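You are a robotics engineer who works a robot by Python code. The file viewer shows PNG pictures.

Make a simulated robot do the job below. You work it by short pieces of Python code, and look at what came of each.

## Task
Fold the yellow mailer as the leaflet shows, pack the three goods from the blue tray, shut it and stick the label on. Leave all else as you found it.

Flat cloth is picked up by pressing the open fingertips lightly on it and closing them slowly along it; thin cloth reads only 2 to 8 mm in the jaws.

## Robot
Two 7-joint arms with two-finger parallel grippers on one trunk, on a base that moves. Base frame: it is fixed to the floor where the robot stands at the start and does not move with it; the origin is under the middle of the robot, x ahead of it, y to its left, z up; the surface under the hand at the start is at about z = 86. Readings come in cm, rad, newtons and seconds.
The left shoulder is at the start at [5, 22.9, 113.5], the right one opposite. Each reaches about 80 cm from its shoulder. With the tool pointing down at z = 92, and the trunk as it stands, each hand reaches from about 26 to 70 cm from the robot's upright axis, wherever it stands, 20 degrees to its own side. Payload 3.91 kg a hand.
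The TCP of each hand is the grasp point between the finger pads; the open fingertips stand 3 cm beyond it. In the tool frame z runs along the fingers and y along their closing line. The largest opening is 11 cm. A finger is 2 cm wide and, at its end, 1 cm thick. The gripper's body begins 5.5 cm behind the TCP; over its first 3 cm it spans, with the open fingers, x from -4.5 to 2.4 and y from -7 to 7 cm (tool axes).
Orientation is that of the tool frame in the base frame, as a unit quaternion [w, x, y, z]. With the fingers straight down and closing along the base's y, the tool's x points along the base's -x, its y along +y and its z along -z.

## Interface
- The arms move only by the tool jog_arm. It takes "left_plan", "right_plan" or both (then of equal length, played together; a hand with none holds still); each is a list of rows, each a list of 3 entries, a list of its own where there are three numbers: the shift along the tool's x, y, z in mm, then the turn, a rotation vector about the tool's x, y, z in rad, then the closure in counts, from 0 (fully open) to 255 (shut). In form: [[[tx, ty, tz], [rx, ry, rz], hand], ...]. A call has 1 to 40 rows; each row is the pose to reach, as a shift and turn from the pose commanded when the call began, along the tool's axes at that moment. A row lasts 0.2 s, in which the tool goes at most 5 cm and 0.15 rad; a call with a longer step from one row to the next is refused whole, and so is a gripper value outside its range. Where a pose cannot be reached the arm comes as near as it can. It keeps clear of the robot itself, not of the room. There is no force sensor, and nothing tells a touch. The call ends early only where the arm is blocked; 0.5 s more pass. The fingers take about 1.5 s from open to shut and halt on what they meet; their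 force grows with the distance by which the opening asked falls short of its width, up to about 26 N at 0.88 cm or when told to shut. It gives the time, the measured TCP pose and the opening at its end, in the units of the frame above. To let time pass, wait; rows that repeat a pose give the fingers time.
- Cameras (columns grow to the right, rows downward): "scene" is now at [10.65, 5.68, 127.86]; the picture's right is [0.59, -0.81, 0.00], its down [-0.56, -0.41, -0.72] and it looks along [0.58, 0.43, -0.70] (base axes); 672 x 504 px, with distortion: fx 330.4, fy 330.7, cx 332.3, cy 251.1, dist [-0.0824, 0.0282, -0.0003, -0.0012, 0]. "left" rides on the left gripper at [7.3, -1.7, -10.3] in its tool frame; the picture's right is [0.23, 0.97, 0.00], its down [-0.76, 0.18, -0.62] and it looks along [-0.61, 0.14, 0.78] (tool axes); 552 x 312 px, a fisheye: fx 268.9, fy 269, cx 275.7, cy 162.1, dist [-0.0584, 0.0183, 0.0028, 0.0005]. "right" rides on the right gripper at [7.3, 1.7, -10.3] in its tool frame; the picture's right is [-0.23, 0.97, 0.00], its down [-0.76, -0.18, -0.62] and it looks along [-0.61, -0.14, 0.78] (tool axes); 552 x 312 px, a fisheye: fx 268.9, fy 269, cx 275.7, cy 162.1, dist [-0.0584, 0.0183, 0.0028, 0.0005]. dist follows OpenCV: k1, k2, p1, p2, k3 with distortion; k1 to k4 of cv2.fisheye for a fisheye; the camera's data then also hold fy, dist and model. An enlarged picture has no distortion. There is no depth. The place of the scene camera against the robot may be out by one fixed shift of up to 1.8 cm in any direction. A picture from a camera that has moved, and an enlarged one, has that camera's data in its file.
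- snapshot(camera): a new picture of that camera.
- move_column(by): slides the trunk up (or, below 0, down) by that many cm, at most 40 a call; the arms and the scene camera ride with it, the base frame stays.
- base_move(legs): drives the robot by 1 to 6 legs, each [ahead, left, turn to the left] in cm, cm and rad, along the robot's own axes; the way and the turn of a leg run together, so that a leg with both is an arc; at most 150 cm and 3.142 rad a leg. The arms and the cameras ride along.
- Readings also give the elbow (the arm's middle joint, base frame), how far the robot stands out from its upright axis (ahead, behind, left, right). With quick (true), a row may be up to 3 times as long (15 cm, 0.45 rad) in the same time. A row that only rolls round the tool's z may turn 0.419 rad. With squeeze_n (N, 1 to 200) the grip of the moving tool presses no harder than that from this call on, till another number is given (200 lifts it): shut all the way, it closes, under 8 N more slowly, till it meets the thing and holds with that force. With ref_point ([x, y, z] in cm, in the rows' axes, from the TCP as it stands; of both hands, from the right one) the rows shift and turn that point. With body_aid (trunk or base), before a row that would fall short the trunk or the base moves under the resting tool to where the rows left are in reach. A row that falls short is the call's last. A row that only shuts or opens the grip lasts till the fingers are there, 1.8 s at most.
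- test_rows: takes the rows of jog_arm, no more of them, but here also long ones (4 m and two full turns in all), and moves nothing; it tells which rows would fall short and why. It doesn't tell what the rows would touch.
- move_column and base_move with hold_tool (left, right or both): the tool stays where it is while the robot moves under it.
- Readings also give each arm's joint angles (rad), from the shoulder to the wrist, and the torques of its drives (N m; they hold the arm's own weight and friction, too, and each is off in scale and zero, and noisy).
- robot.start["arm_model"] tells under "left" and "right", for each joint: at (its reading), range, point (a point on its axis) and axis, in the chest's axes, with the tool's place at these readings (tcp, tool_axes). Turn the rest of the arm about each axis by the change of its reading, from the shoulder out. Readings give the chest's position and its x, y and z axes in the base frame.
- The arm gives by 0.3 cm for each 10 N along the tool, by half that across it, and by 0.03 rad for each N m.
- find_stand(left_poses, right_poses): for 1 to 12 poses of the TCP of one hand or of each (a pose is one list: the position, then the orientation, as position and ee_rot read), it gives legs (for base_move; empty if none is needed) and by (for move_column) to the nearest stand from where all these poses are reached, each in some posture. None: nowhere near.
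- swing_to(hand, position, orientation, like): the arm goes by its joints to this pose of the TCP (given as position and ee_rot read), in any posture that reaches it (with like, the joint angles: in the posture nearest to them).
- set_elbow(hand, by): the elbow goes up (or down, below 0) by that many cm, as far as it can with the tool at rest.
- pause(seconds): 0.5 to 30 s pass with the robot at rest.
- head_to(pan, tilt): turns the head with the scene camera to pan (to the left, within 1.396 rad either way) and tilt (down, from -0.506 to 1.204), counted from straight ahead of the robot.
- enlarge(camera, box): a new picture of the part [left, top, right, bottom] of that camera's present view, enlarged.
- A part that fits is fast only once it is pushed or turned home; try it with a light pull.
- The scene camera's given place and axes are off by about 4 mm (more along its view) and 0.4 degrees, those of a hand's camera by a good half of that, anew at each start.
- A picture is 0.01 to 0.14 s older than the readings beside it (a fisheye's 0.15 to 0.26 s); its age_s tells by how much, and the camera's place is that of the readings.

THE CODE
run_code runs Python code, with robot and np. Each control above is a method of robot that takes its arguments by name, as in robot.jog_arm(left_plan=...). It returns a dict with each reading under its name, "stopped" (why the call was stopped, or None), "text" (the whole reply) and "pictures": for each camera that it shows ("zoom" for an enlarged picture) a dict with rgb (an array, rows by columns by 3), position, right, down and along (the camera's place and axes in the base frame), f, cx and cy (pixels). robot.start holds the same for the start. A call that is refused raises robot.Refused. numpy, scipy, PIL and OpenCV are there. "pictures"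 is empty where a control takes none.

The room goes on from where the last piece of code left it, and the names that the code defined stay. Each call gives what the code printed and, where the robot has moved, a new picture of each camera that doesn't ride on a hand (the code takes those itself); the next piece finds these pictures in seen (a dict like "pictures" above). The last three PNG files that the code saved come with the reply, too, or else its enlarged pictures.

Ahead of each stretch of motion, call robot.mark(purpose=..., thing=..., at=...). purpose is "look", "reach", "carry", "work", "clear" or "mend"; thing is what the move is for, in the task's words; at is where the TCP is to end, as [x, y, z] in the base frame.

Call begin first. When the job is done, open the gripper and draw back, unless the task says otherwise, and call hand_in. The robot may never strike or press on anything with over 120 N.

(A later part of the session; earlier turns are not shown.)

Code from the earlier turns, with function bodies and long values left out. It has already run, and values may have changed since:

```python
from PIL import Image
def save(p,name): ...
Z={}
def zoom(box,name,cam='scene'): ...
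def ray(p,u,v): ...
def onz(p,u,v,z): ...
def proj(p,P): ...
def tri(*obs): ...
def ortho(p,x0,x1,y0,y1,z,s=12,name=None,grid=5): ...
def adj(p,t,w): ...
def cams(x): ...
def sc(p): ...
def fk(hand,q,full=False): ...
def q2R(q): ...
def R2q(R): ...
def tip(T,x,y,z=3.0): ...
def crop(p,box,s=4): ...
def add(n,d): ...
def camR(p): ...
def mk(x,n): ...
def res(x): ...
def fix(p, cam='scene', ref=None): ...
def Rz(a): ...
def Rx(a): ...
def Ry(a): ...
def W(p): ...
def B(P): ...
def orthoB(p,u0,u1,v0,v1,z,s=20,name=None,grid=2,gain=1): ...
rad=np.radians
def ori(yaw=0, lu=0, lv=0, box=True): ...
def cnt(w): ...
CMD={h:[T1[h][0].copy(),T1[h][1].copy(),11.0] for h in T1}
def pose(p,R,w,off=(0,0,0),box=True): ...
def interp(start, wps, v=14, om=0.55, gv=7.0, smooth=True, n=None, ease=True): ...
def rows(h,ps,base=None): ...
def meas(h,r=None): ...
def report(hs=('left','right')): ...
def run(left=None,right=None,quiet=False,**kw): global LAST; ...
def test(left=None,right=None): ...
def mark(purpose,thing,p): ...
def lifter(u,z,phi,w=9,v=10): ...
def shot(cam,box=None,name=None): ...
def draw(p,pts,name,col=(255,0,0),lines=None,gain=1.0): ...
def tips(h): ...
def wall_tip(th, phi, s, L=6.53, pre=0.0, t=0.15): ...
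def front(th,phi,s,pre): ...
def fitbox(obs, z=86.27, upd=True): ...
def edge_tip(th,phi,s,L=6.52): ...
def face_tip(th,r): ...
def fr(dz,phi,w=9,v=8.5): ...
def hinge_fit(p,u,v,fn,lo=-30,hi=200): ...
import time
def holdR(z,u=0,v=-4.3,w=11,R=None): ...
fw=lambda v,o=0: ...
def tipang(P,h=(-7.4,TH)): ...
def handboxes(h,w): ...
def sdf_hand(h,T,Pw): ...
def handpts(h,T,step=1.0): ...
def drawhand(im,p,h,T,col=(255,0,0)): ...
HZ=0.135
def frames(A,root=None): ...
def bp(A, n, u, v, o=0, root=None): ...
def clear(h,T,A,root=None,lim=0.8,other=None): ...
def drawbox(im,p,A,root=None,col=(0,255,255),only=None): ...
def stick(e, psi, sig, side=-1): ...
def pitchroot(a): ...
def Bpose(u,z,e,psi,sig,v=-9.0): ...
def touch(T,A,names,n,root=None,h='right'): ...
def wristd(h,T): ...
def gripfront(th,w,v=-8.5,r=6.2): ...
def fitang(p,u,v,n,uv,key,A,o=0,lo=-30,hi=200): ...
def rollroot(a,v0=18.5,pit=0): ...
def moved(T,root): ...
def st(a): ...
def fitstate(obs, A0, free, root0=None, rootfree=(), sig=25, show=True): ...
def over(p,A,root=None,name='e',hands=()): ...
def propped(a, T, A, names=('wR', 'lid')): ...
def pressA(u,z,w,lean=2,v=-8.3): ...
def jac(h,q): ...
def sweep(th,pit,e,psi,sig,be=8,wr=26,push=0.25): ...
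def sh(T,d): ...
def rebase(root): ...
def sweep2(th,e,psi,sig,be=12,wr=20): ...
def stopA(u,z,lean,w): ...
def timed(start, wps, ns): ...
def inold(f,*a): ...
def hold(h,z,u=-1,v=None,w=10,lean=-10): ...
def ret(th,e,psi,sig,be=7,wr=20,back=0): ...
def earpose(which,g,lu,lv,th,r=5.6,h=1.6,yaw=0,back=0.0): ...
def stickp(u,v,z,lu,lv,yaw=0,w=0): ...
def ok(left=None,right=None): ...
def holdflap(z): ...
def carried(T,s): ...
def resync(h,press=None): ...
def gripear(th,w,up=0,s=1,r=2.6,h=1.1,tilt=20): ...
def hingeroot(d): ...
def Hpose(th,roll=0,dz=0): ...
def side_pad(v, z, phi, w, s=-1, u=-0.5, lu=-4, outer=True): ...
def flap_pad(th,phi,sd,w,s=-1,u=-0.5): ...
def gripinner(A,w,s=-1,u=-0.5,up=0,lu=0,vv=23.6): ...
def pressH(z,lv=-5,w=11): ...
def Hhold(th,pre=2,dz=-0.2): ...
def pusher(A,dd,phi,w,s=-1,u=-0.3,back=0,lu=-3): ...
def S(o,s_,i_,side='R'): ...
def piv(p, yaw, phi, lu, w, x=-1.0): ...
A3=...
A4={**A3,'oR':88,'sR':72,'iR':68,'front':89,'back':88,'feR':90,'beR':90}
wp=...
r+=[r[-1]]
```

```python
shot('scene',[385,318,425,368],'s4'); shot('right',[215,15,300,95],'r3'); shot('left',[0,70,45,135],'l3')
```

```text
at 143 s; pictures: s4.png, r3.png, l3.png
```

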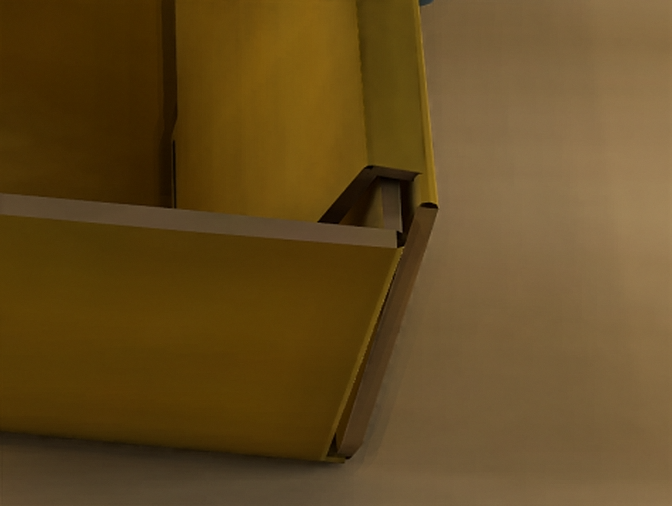

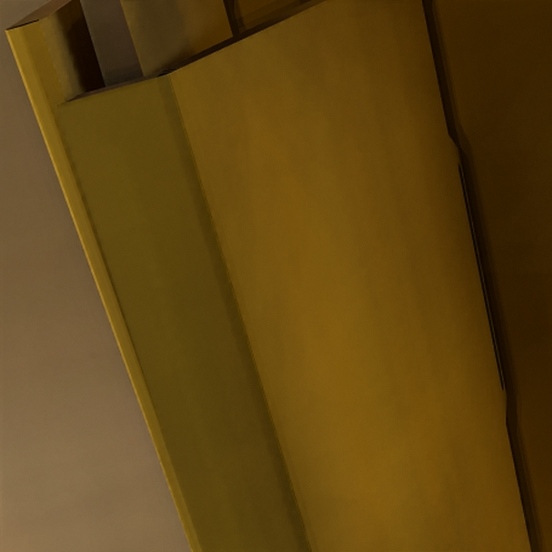

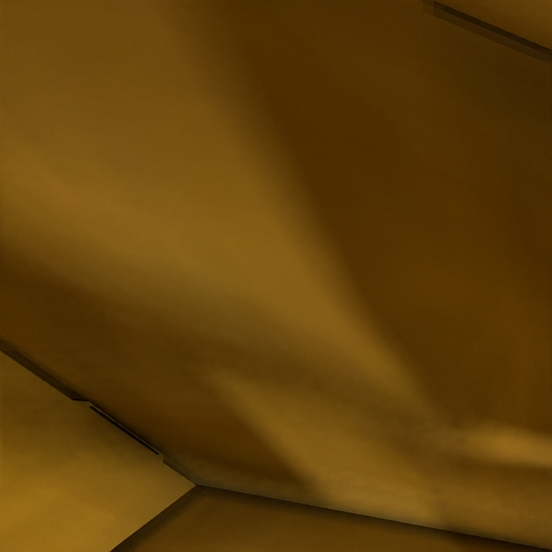

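```python
obs=[(Z['s4'],438,207,'oR',-7.55,-18.4,-HZ),(Z['s4'],420,205,'oR',-7.55,-18.4,HZ),(Z['s4'],355,455,'oR',-7.55,-11.85,-HZ),(Z['s4'],397,247,'front',-13.92,-11.55,-HZ),(Z['s4'],397,232,'front',-13.92,-11.55,HZ),(Z['s4'],325,460,'front',-7.4,-11.55,-HZ),
(Z['s4'],419,172,'sR',-7.15,-18.4,-HZ),(Z['s4'],373,165,'sR',-7.15,-19.05,-HZ),(Z['s4'],363,169,'iR',-7.15,-19.05,-HZ),(Z['s4'],177,120,'iR',-2.5,-25.4,-HZ),
(Z['r3'],7,29,'oR',-7.55,-18.4,-HZ),(Z['r3'],65,103,'sR',-7.15,-18.4,-HZ),(Z['r3'],158,77,'sR',-7.15,-19.05,-HZ),(Z['r3'],449,135,'iR',-5.3,-25.4,-HZ),(Z['r3'],505,425,'iR',-2.5,-25.4,-HZ),
(Z['r2'],186,106,'iR',-6.85,-25.4,-HZ),(Z['r2'],60,78,'front',-13.92,-11.55,-HZ),
(Z['l2'],298,182,'iR',6.9,-25.4,-HZ),(Z['l2'],227,133,'iR',5.3,-25.4,-HZ),(Z['l2'],47,395,'back',14,-11.55,HZ),(Z['l3'],72,401,'iR',2.5,-25.4,-HZ)]
A5,root5=fitstate(obs,{**A4,'oR':90,'sR':85,'iR':80,'front':86,'back':88},['oR','sR','iR','front','back'],rootfree=range(6))
over(Z['s4'],A5,root5,'e1'); over(Z['r2'],A5,root5,'e2',hands=('right',))
print('i crease',bp(A5,'iR',0,-19.05).round(2),'edge',bp(A5,'iR',0,-25.4).round(2),'tab',bp(A5,'iR',0,-25.75).round(2))
print([B(t).round(2) for t in tips('right')])
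```

```text
{'oR': 89.6, 'sR': 87.1, 'iR': 79.0, 'front': 84.6, 'back': 85.1} root [ 0.29 -0.39 -0.3  -0.69 -0.19  0.85] res [ 4.9  8.9 10.3  1.6  4.6  2.1  3.4  2.9  5.3  1.5  3.5 12.2  1.1  8.3  4.6  2.6  4.4  4.5  4.9  7.7  4.5]
i crease [  0.   -11.25   6.72] edge [ 0.   -9.67  0.57] tab [ 0.   -9.59  0.23]
[array([ -1.6 , -10.45,   3.07]), array([ -1.59, -12.31,   3.03]), array([  0.32, -10.44,   3.07]), array([  0.33, -12.3 ,   3.03])]
at 143 s; pictures: e1.png, e2.png
```

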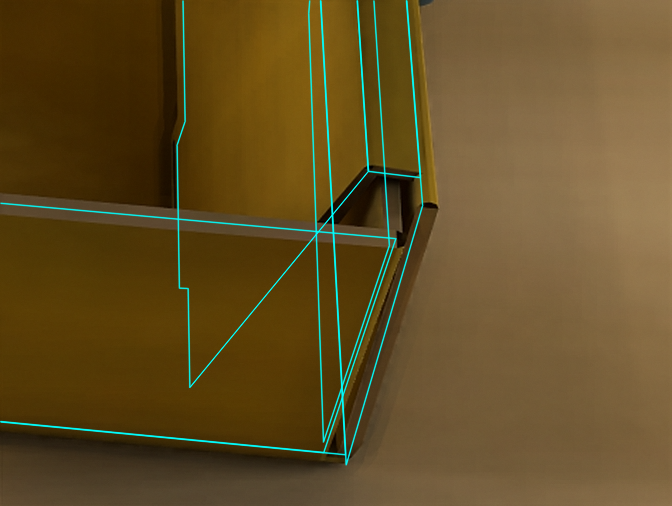

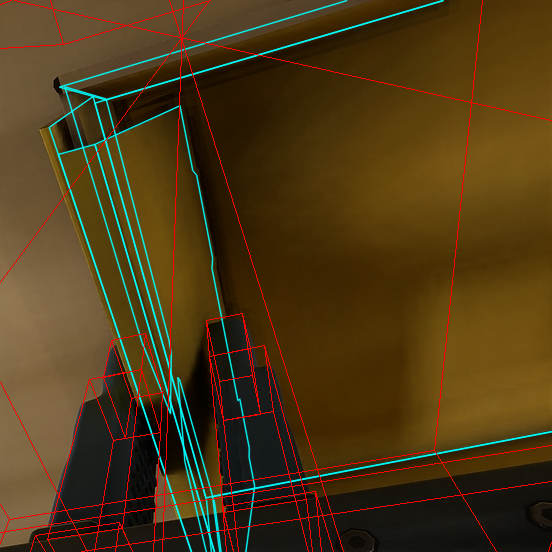

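```python
def pinch(v,z,lv,w,u=-0.3,lu=0): return pose([u,v,z],ori(0,lu,lv),w,off=(0,0,3))
wp=[pinch(-11.35,2.8,1,2.7,-0.6),pinch(-11.2,1.25,4,3.25),pinch(-11.35,1.25,3,1.6),pinch(-11.5,1.4,0,0)]
r=timed(CMD['right'],wp,[2,3,3,3]); r+=[r[-1]]
ok(None,r); mark('work','mailer right inner wall',r[-1])
run(None,r); report(['left']); time.sleep(0.5)
shot('right',[200,0,420,200],'r2'); shot('left',[0,70,45,135],'l3'); shot('scene',[350,280,450,372],'s3')
```

```text
12 every row is in reach
["right joints allow a turn about the tool's z of: [4.712, -1.222]"]
right box [ -0.38 -11.59   4.4 ] err(box) [-0.08 -0.09  0.  ] rot err [-0.002 -0.     0.006] w 0.86 q [1.51, 0.613, -1.621, 1.925, -1.646, 1.508, -1.709] elbow [40.54, -6.2, 111.3] tq [15.1, 1.05, 4.71, -0.6, -0.29, -0.33, 0.36]
t 145.2 chest [8.85, 32.85, 113.22]
left box [ 3.37 11.48  3.76] err(box) [-0.08 -0.06  0.29] rot err [-0.021 -0.004  0.006] w 0.23 q [1.415, 0.689, -1.607, 2.009, 0.963, -1.36, 1.272] elbow [38.44, 74.07, 109.18] tq [9.74, 0.08, 3.46, 1.3, 0.23, -0.26, -0.3]
t 145.2 chest [8.85, 32.85, 113.22]
at 145 s; pictures: scene, r2.png, l3.png, s3.png
```

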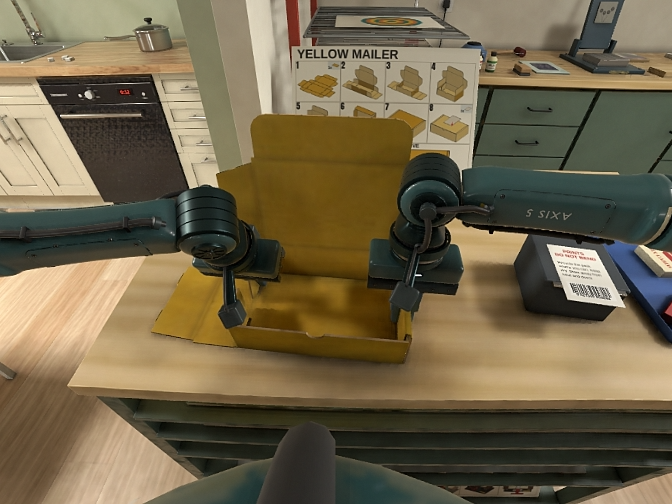

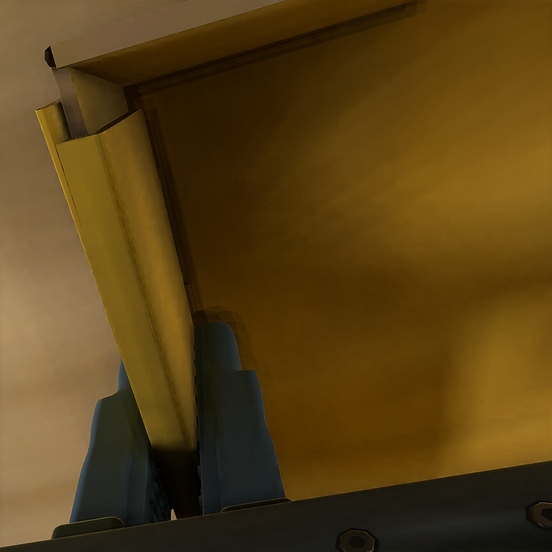

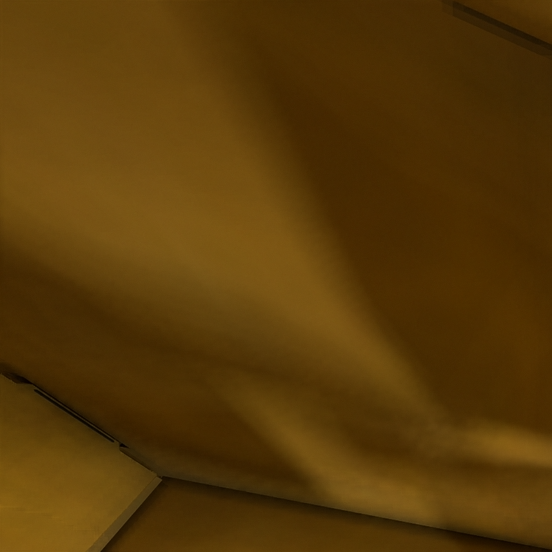

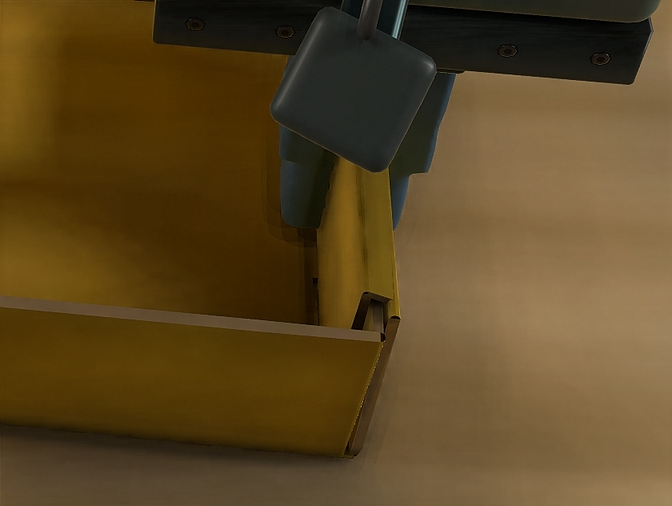

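```python
r=timed(CMD['right'],[pinch(-11.5,0.15,0,0)],[4])
mark('work','mailer right inner wall tabs',r[-1])
run(None,r); report(['left']); time.sleep(0.5)
shot('right',[200,0,420,200],'r2'); shot('left',[0,90,40,135],'l3'); shot('scene',[385,318,425,368],'s4')
```

```text
["right joints allow a turn about the tool's z of: [4.712, -1.222]"]
right box [ -0.37 -11.57   4.4 ] err(box) [-0.07 -0.07  1.25] rot err [-0.002 -0.     0.006] w 0.86 q [1.506, 0.609, -1.621, 1.92, -1.648, 1.51, -1.71] elbow [40.6, -5.9, 111.55] tq [3.6, -0.46, -0.01, -2.06, -0.83, -1.15, 0.42]
t 146.2 chest [8.68, 32.86, 113.26]
left box [ 3.37 11.48  3.76] err(box) [-0.08 -0.06  0.29] rot err [-0.022 -0.006  0.008] w 0.23 q [1.414, 0.689, -1.609, 2.005, 0.962, -1.358, 1.271] elbow [38.44, 74.07, 109.18] tq [9.67, -0.65, 3.3, 2.02, 0.41, -0.44, -0.31]
t 146.2 chest [8.68, 32.86, 113.26]
at 146 s; pictures: scene, r2.png, l3.png, s4.png
```

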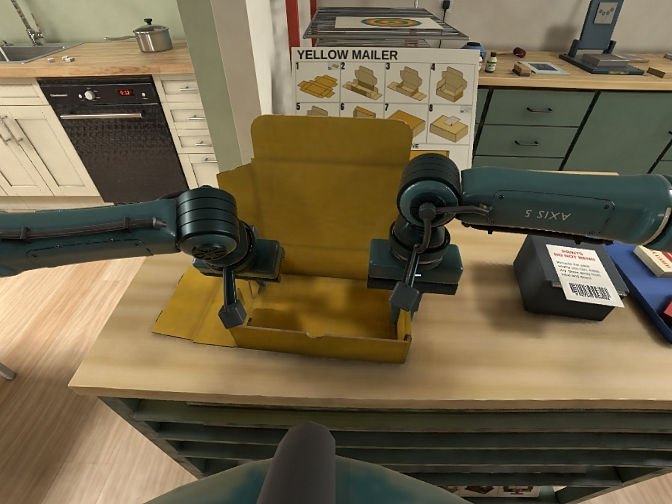

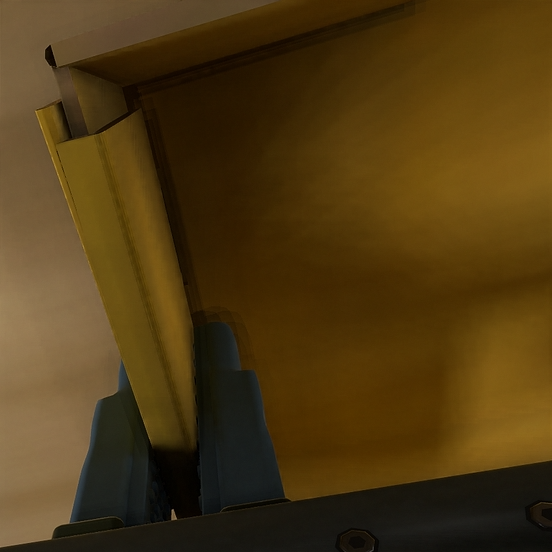

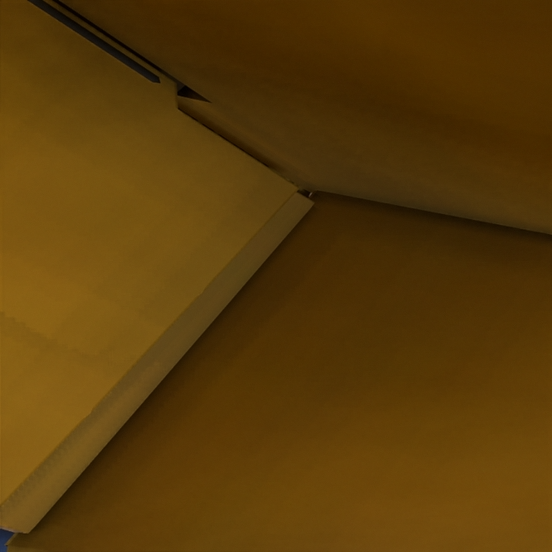

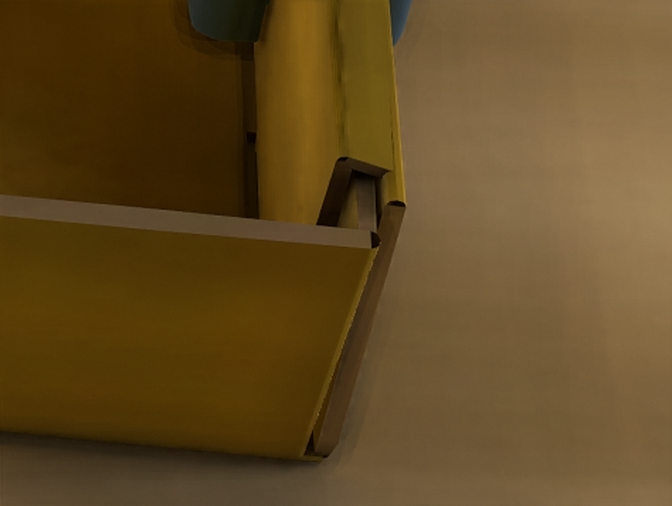

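```python
def shear(phi,dz,L=5.35,v=-12.0,u=-0.3,s=-1):
    f=rad(max(0,phi-2.4)); w=(0.87+L*np.sin(f))/np.cos(f)
    T=pose([u,v,6.75-dz],ori(0,0,-s*phi),0,off=(0,s*w/2,3-L)); return T
wp=[shear(5,0.9),shear(10,0.75),shear(15,0.7)]
r=timed(CMD['right'],wp,[2,2,3])
print([B(T[0]).round(2) for T in wp], clear('right',[*wp[-1][:2],2.1],A5,None,0.9,other=[*meas('left'),0.3]))
ok(None,r); mark('work','mailer right inner wall tabs',r[-1])
run(None,r); report(['left']); time.sleep(0.5)
shot('right',[200,0,420,200],'r2'); shot('left',[0,90,40,135],'l3'); shot('scene',[385,318,425,368],'s4')
```

```text
[array([ -0.3 , -11.65,   3.46]), array([ -0.3 , -11.62,   3.55]), array([ -0.3 , -11.6 ,   3.51])] ['base/f+ -0.1', 'feR/f+ 0.2', 'feR/f- 0.5', 'beR/f+ 0.2', 'beR/f- 0.5', 'oR/f+ 0.4', 'oR/f- -0.2', 'sR/f- -0.2', 'iR/f+ -0.7', 'iR/f- 0.4', 'table 0.08']
7 every row is in reach
["right joints allow a turn about the tool's z of: [4.712, -1.222]"]
right box [ -0.26 -11.4    4.28] err(box) [0.04 0.2  0.77] rot err [0.059 0.001 0.005] w 1.87 q [1.545, 0.482, -1.681, 1.843, -1.642, 1.662, -1.658] elbow [42.56, -2.64, 112.32] tq [10.19, 0.8, 0.75, -2.18, -1.06, 0.66, 0.41]
t 147.9 chest [8.72, 32.86, 113.23]
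left box [ 3.36 11.48  3.75] err(box) [-0.09 -0.06  0.28] rot err [-0.022 -0.008  0.008] w 0.23 q [1.414, 0.689, -1.607, 2.007, 0.96, -1.358, 1.272] elbow [38.44, 74.07, 109.18] tq [10.24, -0.18, 3.6, 1.98, 0.41, -0.49, -0.31]
t 147.9 chest [8.72, 32.86, 113.23]
at 148 s; pictures: scene, r2.png, l3.png, s4.png
```

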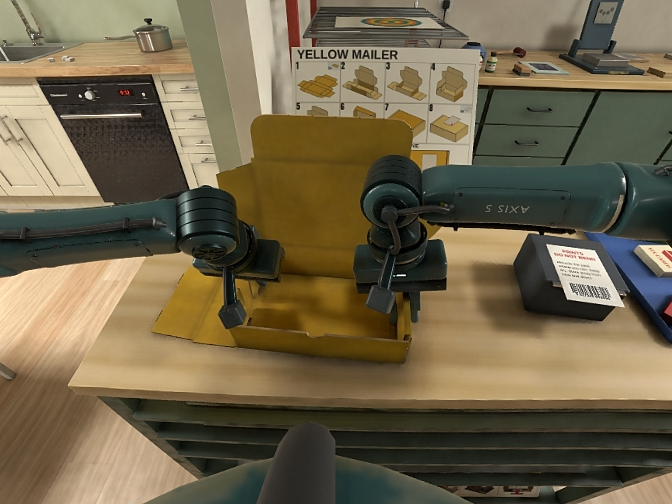

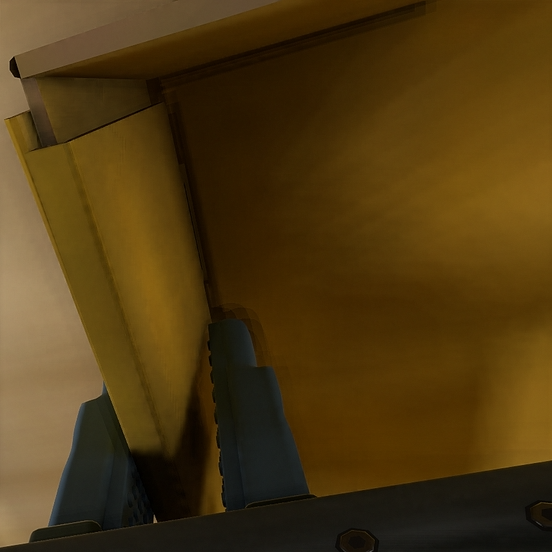

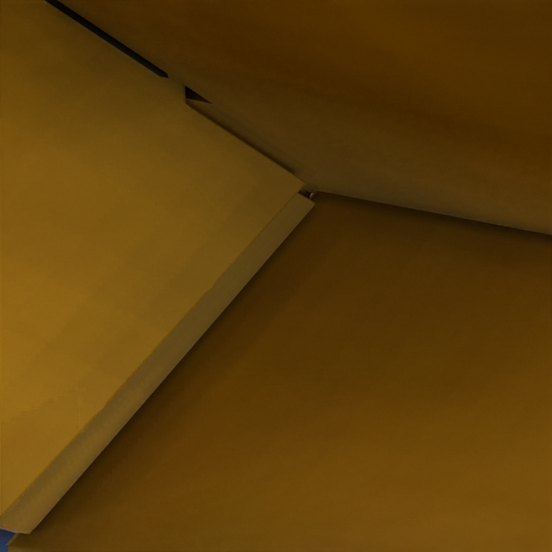

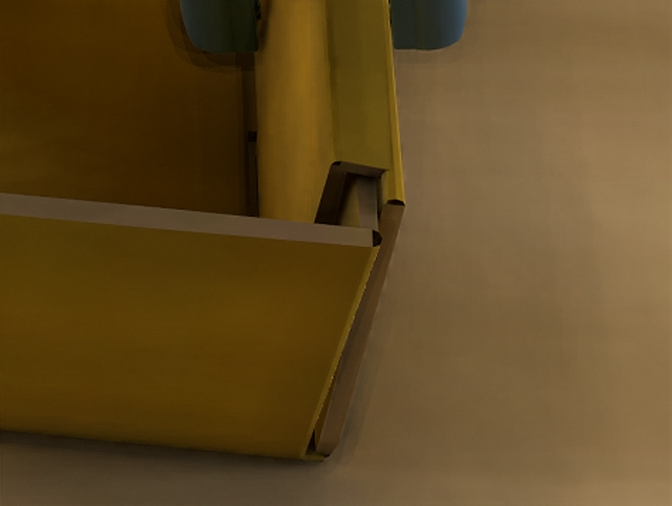

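```python
p=Z['l3']
for z in (0,0.27,0.37,0.47,0.57): print(z,proj(p,W([5.3,-11.1,z]))[0].round(1),proj(p,W([6.9,-11.1,z]))[0].round(1))
for v in (-11.1,-11.0,-10.9): print(v,proj(p,W([5.3,v,0.27]))[0].round(1))
def boost(p,name,box=None,k=3):
    im=p['rgb'].astype(float)
    if box: im=im[box[1]:box[3],box[0]:box[2]]
    g=im[...,:2].mean(2); lo,hi=np.percentile(g,[0.2,99.5]); im=np.clip((im-lo)/(hi-lo),0,1)**0.7*255
    Image.fromarray(im.astype(np.uint8)).resize((im.shape[1]*k,im.shape[0]*k),Image.BICUBIC).save(name+'.png')
boost(p,'e1',[60,0,360,240])
shot('right',[262,35,322,125],'r3'); boost(Z['r3'],'e2',None,2)
shot('left',[0,78,30,108],'l4'); boost(Z['l4'],'e3',None,2)
```

```text
0 [167.6  59.6] [300.4 149.9]
0.27 [152.1  72.2] [287.5 161.9]
0.37 [146.3  76.9] [282.7 166.4]
0.47 [140.4  81.6] [277.8 170.9]
0.57 [134.5  86.4] [272.9 175.5]
-11.1 [152.1  72.2]
-11.0 [160.7  74. ]
-10.9 [169.4  75.8]
at 148 s; pictures: e2.png, l4.png, e3.png
```

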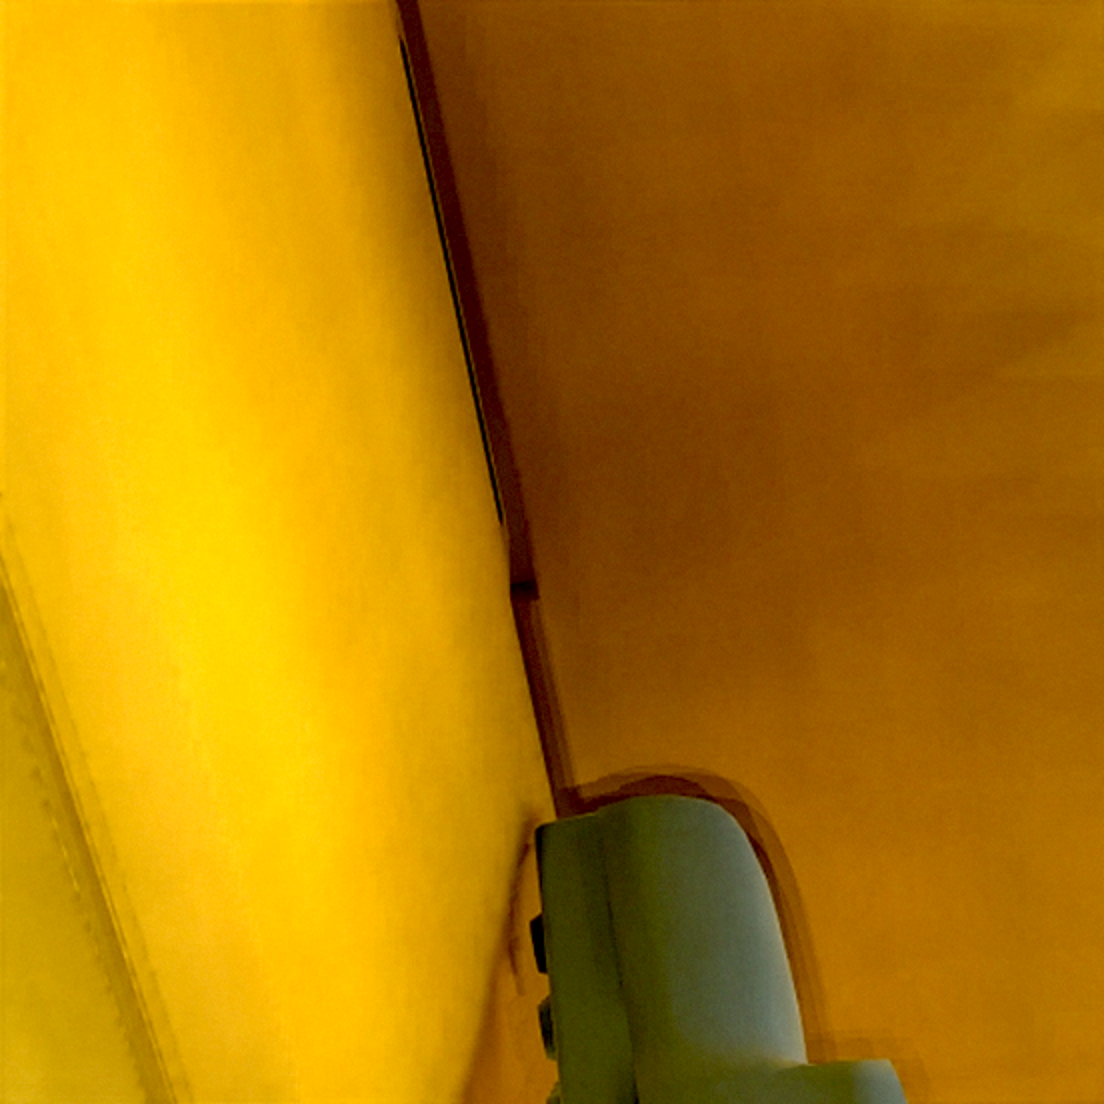

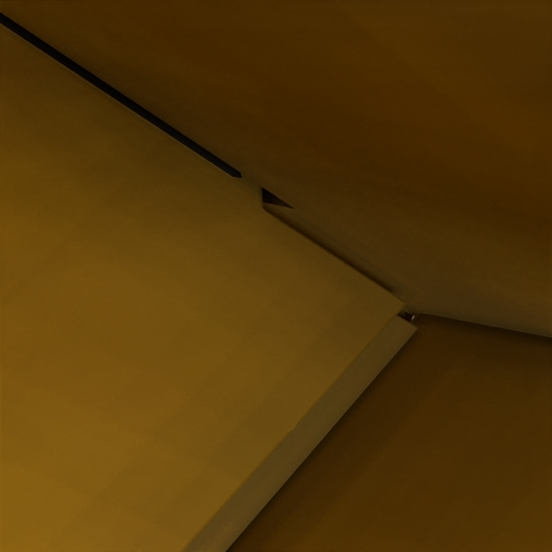

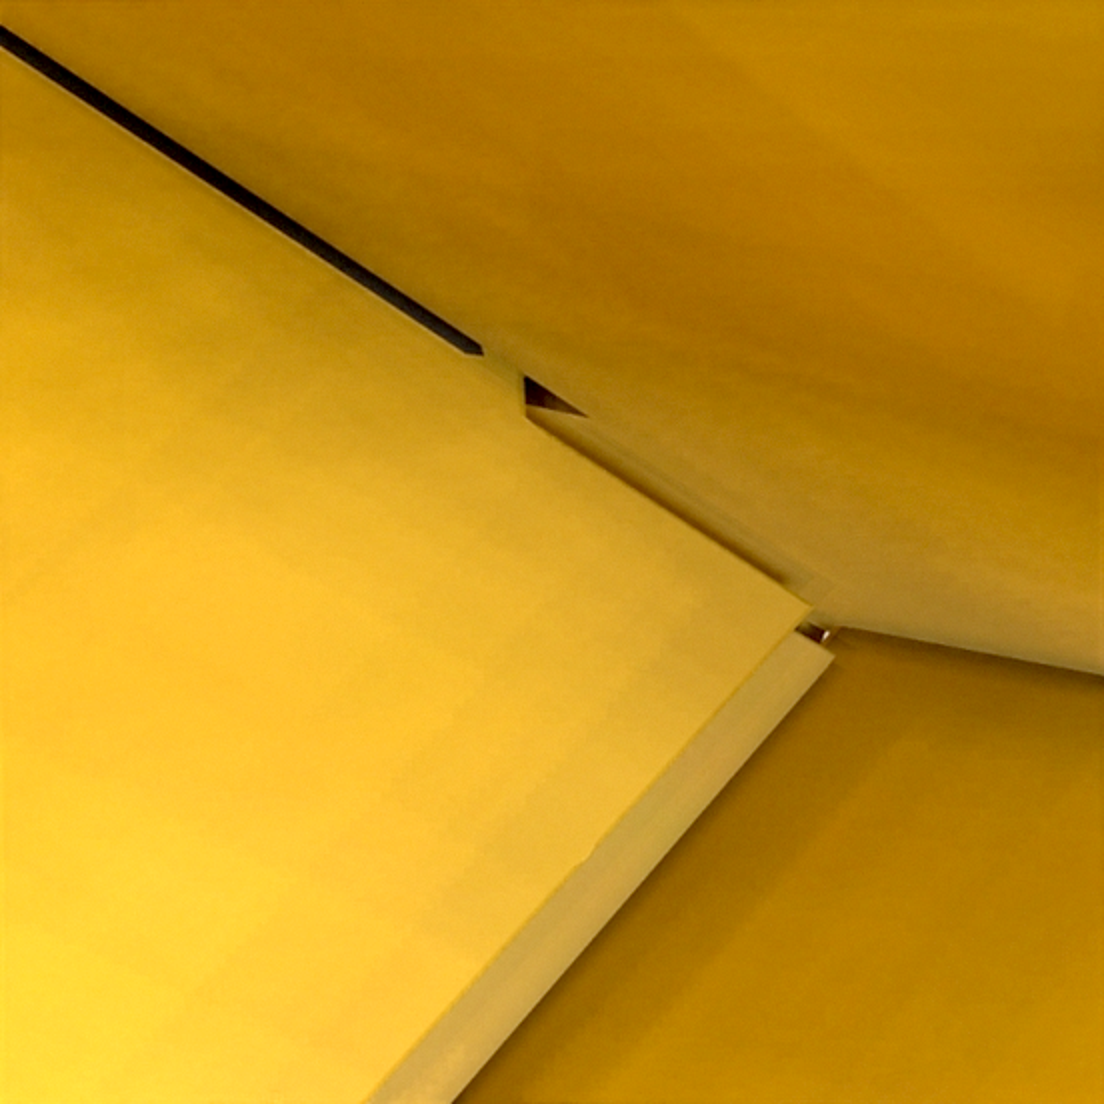

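```python
r=timed(CMD['right'],[shear(21,0.8)],[3])
ok(None,r); mark('work','mailer right inner wall tabs',r[-1])
run(None,r); time.sleep(0.5)
Z['l4o']=Z['l4']; shot('left',[0,78,30,108],'l4'); boost(Z['l4'],'e3',None,2); shot('scene',[385,318,425,368],'s4')
```

```text
3 every row is in reach
["right joints allow a turn about the tool's z of: [4.538, -1.222]"]
right box [ -0.17 -11.49   4.07] err(box) [0.13 0.08 0.8 ] rot err [ 0.059 -0.005  0.009] w 2.44 q [1.557, 0.414, -1.714, 1.794, -1.639, 1.735, -1.641] elbow [43.18, -0.52, 112.67] tq [8.75, 0.38, 0.12, -3.28, -1.14, 0.28, 0.41]
t 149.0 chest [8.69, 32.85, 113.23]
at 149 s; pictures: scene, l4.png, e3.png, s4.png
```

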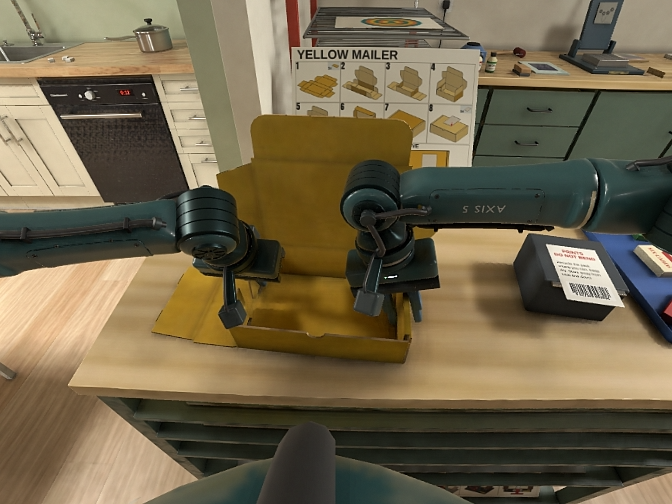

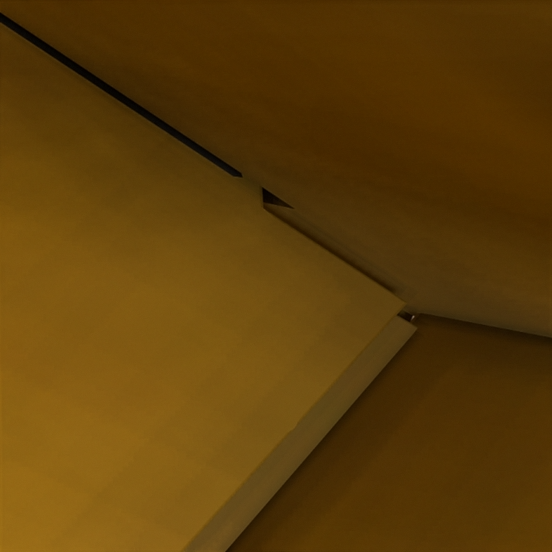

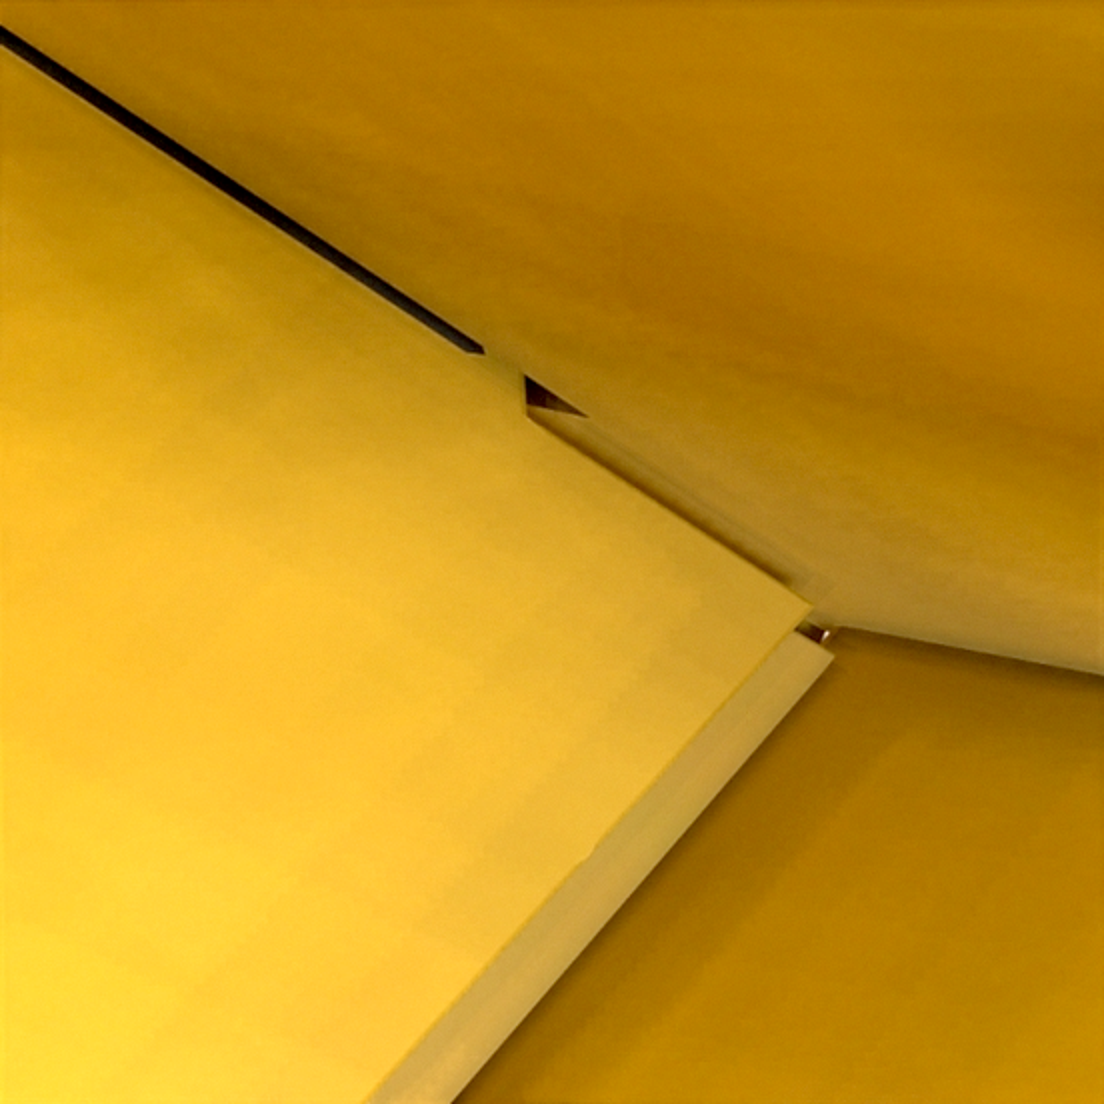

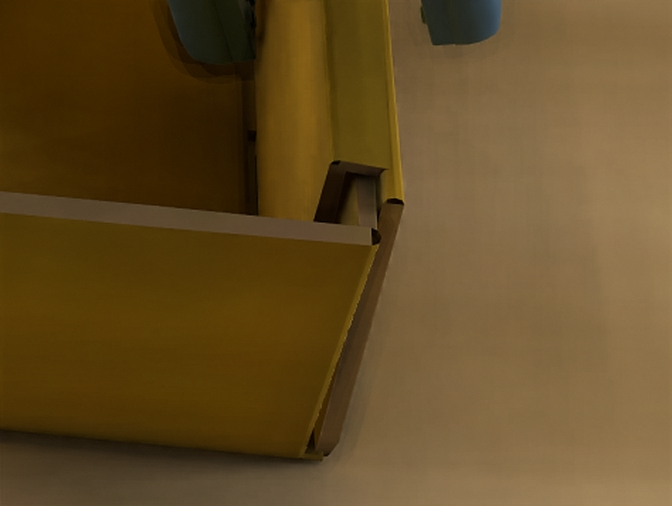

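```python
a=shear(19,0.1); a[2]=3.2
wp=[a,pinch(-11.5,1.3,8,2.6),pinch(-11.55,1.4,0,1.8)]
r=timed(CMD['right'],wp,[3,2,2])
for T in r: print(B(T[0]).round(2),round(T[2],2))
ok(None,r); mark('work','mailer right side wall',r[-1])
run(None,r); time.sleep(0.5)
shot('left',[0,78,30,108],'l4'); shot('scene',[385,318,425,368],'s4'); shot('right',[200,0,420,200],'r2')
```

```text
[ -0.3  -11.58   3.57] 1.67
[ -0.3  -11.58   3.83] 2.79
[ -0.3  -11.58   4.02] 3.2
[ -0.3  -11.33   4.17] 2.99
[ -0.3  -11.08   4.27] 2.6
[ -0.3  -11.2    4.35] 2.23
[ -0.3  -11.55   4.4 ] 1.8
7 every row is in reach
["right joints allow a turn about the tool's z of: [4.712, -1.222]"]
right box [ -0.29 -11.6    4.4 ] err(box) [ 0.01 -0.05 -0.  ] rot err [0.004 0.    0.006] w 1.78 q [1.499, 0.616, -1.611, 1.925, -1.653, 1.513, -1.709] elbow [40.69, -6.19, 110.99] tq [14.68, 0.65, 5.2, 0.51, 0.06, -0.31, 0.16]
t 150.9 chest [8.79, 32.86, 113.19]
at 151 s; pictures: scene, l4.png, s4.png, r2.png
```

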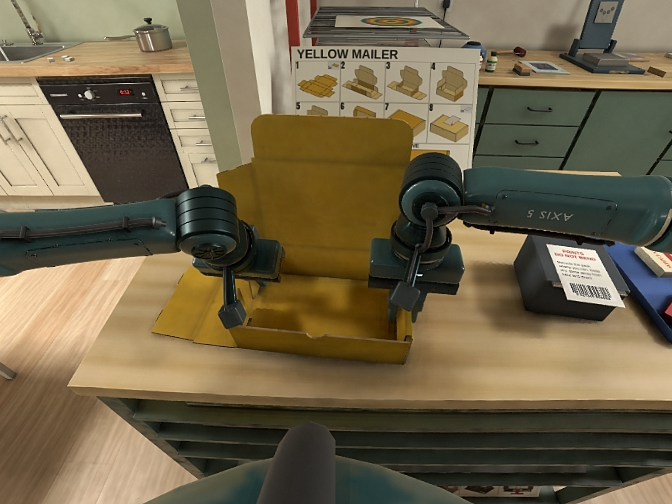

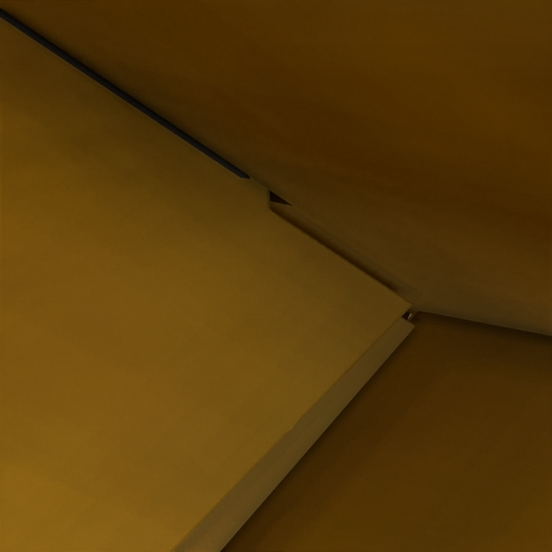

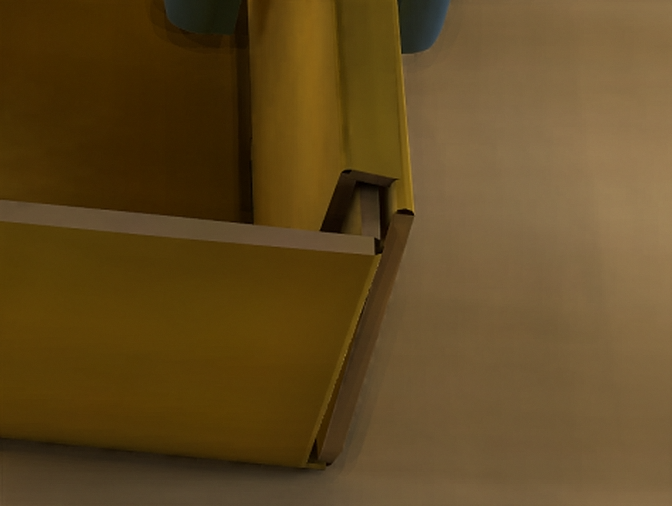

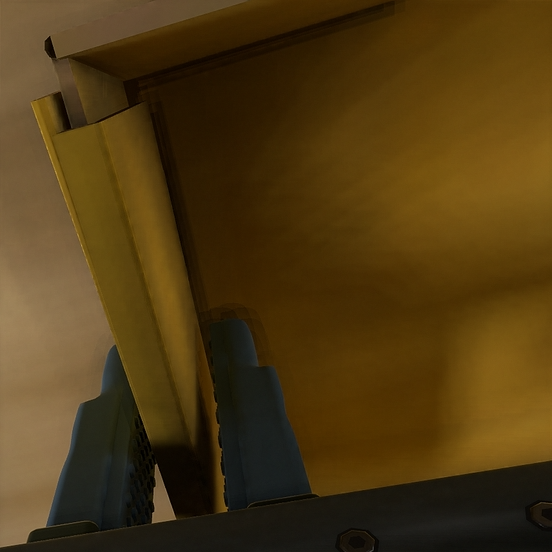

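```python
A6={**A5,'oR':89,'sR':88,'iR':92,'front':85,'back':85,'feR':90,'beR':90,'feL':82,'beL':82,'oL':0,'sL':0,'iL':0,'lid':-1,'wL':-2}
def lroot(rho): return rollroot(-rho,-11.98)
def flapgrip(o,rho,w,back=0,psi=30,tp=(-5.3,16.7),e=0,dz=0):
    T=pose([tp[0],tp[1],HZ+dz],stick(e,psi,90,1),w,off=(0,0,3+back))
    return moved(T,frames({**A6,'oL':o},lroot(rho))['oL'])
def Rhold(rho,dz=0): return sh(moved(pinch(-11.55,1.4,0,0),lroot(rho)),[0,0,dz])
for o,rho,w,back in [(0,14,2.5,7),(0,14,2.5,3),(0,14,0.27,0),(20,7,0.27,0),(40,0,0.27,0),(65,0,0.27,0)]:
    T=flapgrip(o,rho,w,back); print(o,rho,B(T[0]).round(1),round(wristd('left',T),1),clear('left',T,{**A6,'oL':o},lroot(rho),1.0,other=Rhold(rho)))
up=[CMD['left'][0]-7.5*CMD['left'][1][:,2],CMD['left'][1],3.0]
mid=pose([-7,25,13],stick(45,20,90,1),3.0)
l=interp(CMD['left'],[up,mid,flapgrip(0,14,2.5,7),flapgrip(0,14,2.5,0),flapgrip(20,7,0),flapgrip(40,0,0),flapgrip(65,0,0)])
test(l,None)
```

```text
0 14 [-10.3  24.2   9.2] 33.6 []
0 14 [-8.3 20.9  8.3] 33.1 []
0 14 [-6.8 18.3  7.7] 33.0 ['oL/f+ -0.0', 'oL/f- 0.0', 'sL/f+ -0.0', 'sL/f- 0.0', 'iL/f+ -0.0', 'iL/f- 0.0', 'iL/rail 0.9']
20 7 [-6.8 18.3  6.4] 31.4 ['oL/f+ -0.0', 'oL/f- 0.0', 'sL/f+ -0.0', 'sL/f- -0.0', 'iL/f+ -0.0', 'iL/f- -0.0', 'iL/rail 0.9']
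40 0 [-6.8 17.6  4.9] 29.4 ['oL/f+ -0.0', 'oL/f- -0.0', 'sL/f+ -0.0', 'sL/f- 0.0', 'iL/f+ -0.0', 'iL/f- 0.0', 'iL/rail 0.9']
65 0 [-6.8 15.   6.9] 24.7 ['feL/f- 0.8', 'oL/f+ -0.0', 'oL/f- -0.0', 'sL/f+ -0.0', 'sL/f- -0.0', 'iL/f+ -0.0', 'iL/f- -0.0', 'iL/rail 0.9']
30 left hand would fall short: row 19, 20, 21, 22, 23 (row 19: joint 3, 5 at its end (1 is at the shoulder); short by 1.0 cm and 0.0 rad; another posture of the arm reaches the last pose; with body_aid the robot looks for a place from which the rows are in reach)
at 151 s; pictures: scene
```

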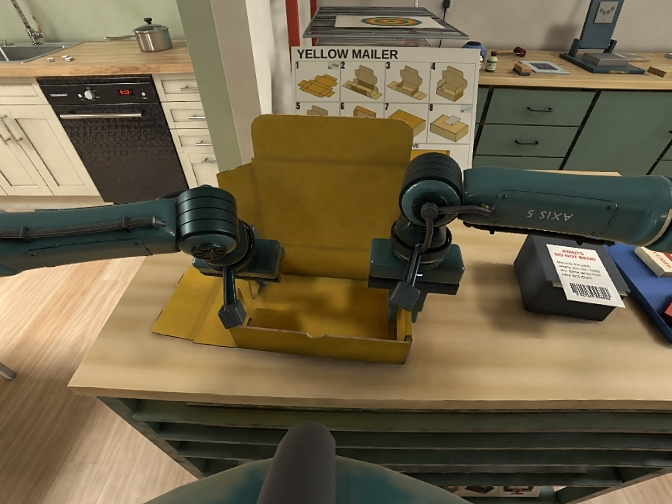

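```python
am=robot.start['arm_model']['left']; print({k:(v if k!='joints' else None) for k,v in am.items()} if isinstance(am,dict) else am)
def tt(l,r=None):
    pl={h:list(p) for h,p in(('left',l),('right',r)) if p}
    N=max(len(p) for p in pl.values())
    for h in pl: pl[h]+=[pl[h][-1]]*(N-len(pl[h]))
    idx=np.unique(np.linspace(0,N-1,min(N,40)).round().astype(int))
    return robot.test_rows(**{h+'_plan':rows(h,[p[i] for i in idx]) for h,p in pl.items()})['text'][:170]
for psi,tp in [(30,(-5.3,16.7)),(20,(-5.6,17.0)),(10,(-5.6,17.4)),(0,(-0.5,17.75))]:
  for rho in (14,18,22):
    fg=lambda o,rh,w,b=0: flapgrip(o,rh,w,b,psi,tp)
    l=interp(CMD['left'],[up,pose([-7,25,14],stick(45,psi*.7,90,1),3.0),fg(0,rho,2.5,7),fg(0,rho,2.5,0),fg(20,rho/2,0),fg(40,0,0),fg(60,0,0)])
    print(psi,rho,len(l),tt(l))
```

```text
{'at': [0.90111, 1.46852, -0.45082, 1.98549, 1.70117, -2.0101, 0.50981], 'range': [[-1.15192, 2.96706], [-0.40143, 2.56563], [-2.56563, 2.56563], [0.03491, 2.51327], [-2.86234, 2.86234], [-2.00713, 2.00713], [-3.00197, 3.00197]], 'point': [[5.0, 16.46, 0.0], [5.0, 22.9, 0.0], [5.74, 32.15, -0.59], [9.28, 53.65, -1.09], [17.73, 51.19, 3.23], [33.85, 42.19, 11.9], [33.85, 42.19, 6.4]], 'axis': [[0.0, -1.0, 0.0], [0.6207, 0.0, 0.784], [-0.0801, -0.9948, 0.0634], [0.4316, -0.0919, -0.8974], [-0.7901, 0.4416, -0.4252], [-0.4878, -0.873, -0.0003], [-0.0001, -0.0002, 1.0]], 'slides': [False, False, False, False, False, False, False], 'tcp': [33.85, 42.19, -7.1], 'tool_axes': [[-1.0, -0.0002, -0.0001], [-0.0002, 1.0, 0.0002], [0.0001, 0.0002, -1.0]]}
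30 14 29 left hand would fall short: row 19, 20, 21, 22 (row 19: joint 3, 5 at its end (1 is at the shoulder); short by 1.2 cm and 0.0 rad; another posture of the arm reaches the 
30 18 28 left hand would fall short: row 20, 21 (row 20: joint 3, 5 at its end (1 is at the shoulder); short by 2.2 cm and 0.0 rad; another posture of the arm reaches the last pos
30 22 27 every row is in reach
20 14 28 left hand would fall short: row 17, 18, 19, 20, 21 (row 17: joint 3, 5 at its end (1 is at the shoulder); short by 0.8 cm and 0.052 rad; another posture of the arm reache
20 18 27 every row is in reach
20 22 26 every row is in reach
10 14 28 every row is in reach
10 18 27 every row is in reach
10 22 26 every row is in reach
0 14 28 every row is in reach
0 18 27 every row is in reach
0 22 26 every row is in reach
at 151 s; pictures: scene
```

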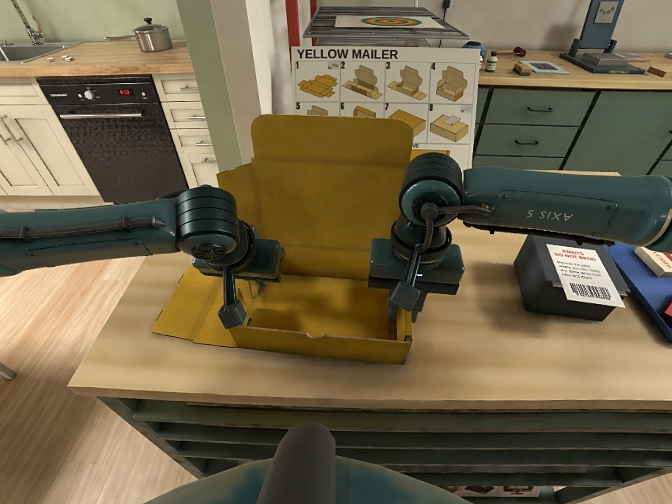

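```python
RHO=22
fg=lambda o,rh,w,b=0,dz=0: flapgrip(o,rh,w,b,26,(-5.4,16.95),0,dz)
L0=[CMD['left'][0]+[0,0,0.25],CMD['left'][1],1.8]
up=[CMD['left'][0]-7.0*CMD['left'][1][:,2],CMD['left'][1],2.2]
l=timed(CMD['left'],[L0],[2])+interp(L0,[up,pose([-5,21,16],stick(60,14,90,1),3.2),pose([-10.5,25,18],stick(32,24,90,1),3.5),fg(0,RHO,3.5,8)])
n=len(l); rhos=np.concatenate([np.zeros(n-7),RHO*np.cumsum([.5,1,1,1,1,1,.5])/6])
r=[Rhold(x,-0.1) for x in rhos]; r[0][2]=1.0
for T,x,Tr in zip(l,rhos,r): print(round(x),B(T[0]).round(1),round(T[2],1),clear('left',T,A6,lroot(x),1.5,other=Tr),[c for c in clear('right',Tr,A6,lroot(x),0.8) if 'table' in c or 'disp' in c])
print(tt(l,r))
l2=l+interp(l[-1],[fg(0,RHO,3,0),fg(20,RHO/2,0),fg(40,0,0),fg(62,0,0)]); print(tt(l2))
```

```text
0 [ 3.5 11.5  3.6] 0.9 ['base/f+ 0.3', 'base/f- 0.2', 'beL/f+ -0.6', 'beL/f- 0.5', 'oL/f+ 0.2', 'oL/f- 0.6', 'table 0.41'] []
0 [ 3.5 11.5  3.7] 1.8 ['base/f+ 0.7', 'base/f- 0.3', 'beL/f+ -0.2', 'beL/f- 0.9', 'oL/f+ 0.4', 'oL/f- 1.1', 'table 0.52'] []
0 [ 2.8 11.5  5.1] 1.9 ['beL/f+ -0.2', 'beL/f- 1.1'] []
0 [ 1.5 11.4  7.7] 2.0 ['beL/f+ -0.1'] []
0 [ 0.4 11.3  9.7] 2.2 ['beL/f+ 0.9'] []
0 [-0.4 11.7 11. ] 2.3 [] []
0 [-1.2 12.8 12.2] 2.5 [] []
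0 [-1.9 14.4 13.2] 2.7 [] []
0 [-2.6 16.2 14. ] 2.8 [] []
0 [-3.4 18.1 14.8] 3.0 [] []
0 [-4.2 19.8 15.5] 3.1 [] []
0 [-5.  21.1 16. ] 3.2 [] []
0 [-6.2 22.1 16.6] 3.3 [] []
2 [-7.7 23.2 17.1] 3.4 [] []
6 [-9.1 24.1 17.6] 3.4 [] []
9 [-10.1  24.8  17.9] 3.5 [] []
13 [-10.5  25.   18. ] 3.5 [] []
16 [-10.5  24.8  17.2] 3.5 [] []
20 [-10.3  24.3  15.6] 3.5 ['iL/f+ 1.3'] []
22 [-10.2  24.   14.7] 3.5 [] []
every row is in reach
every row is in reach
at 151 s; pictures: scene
```

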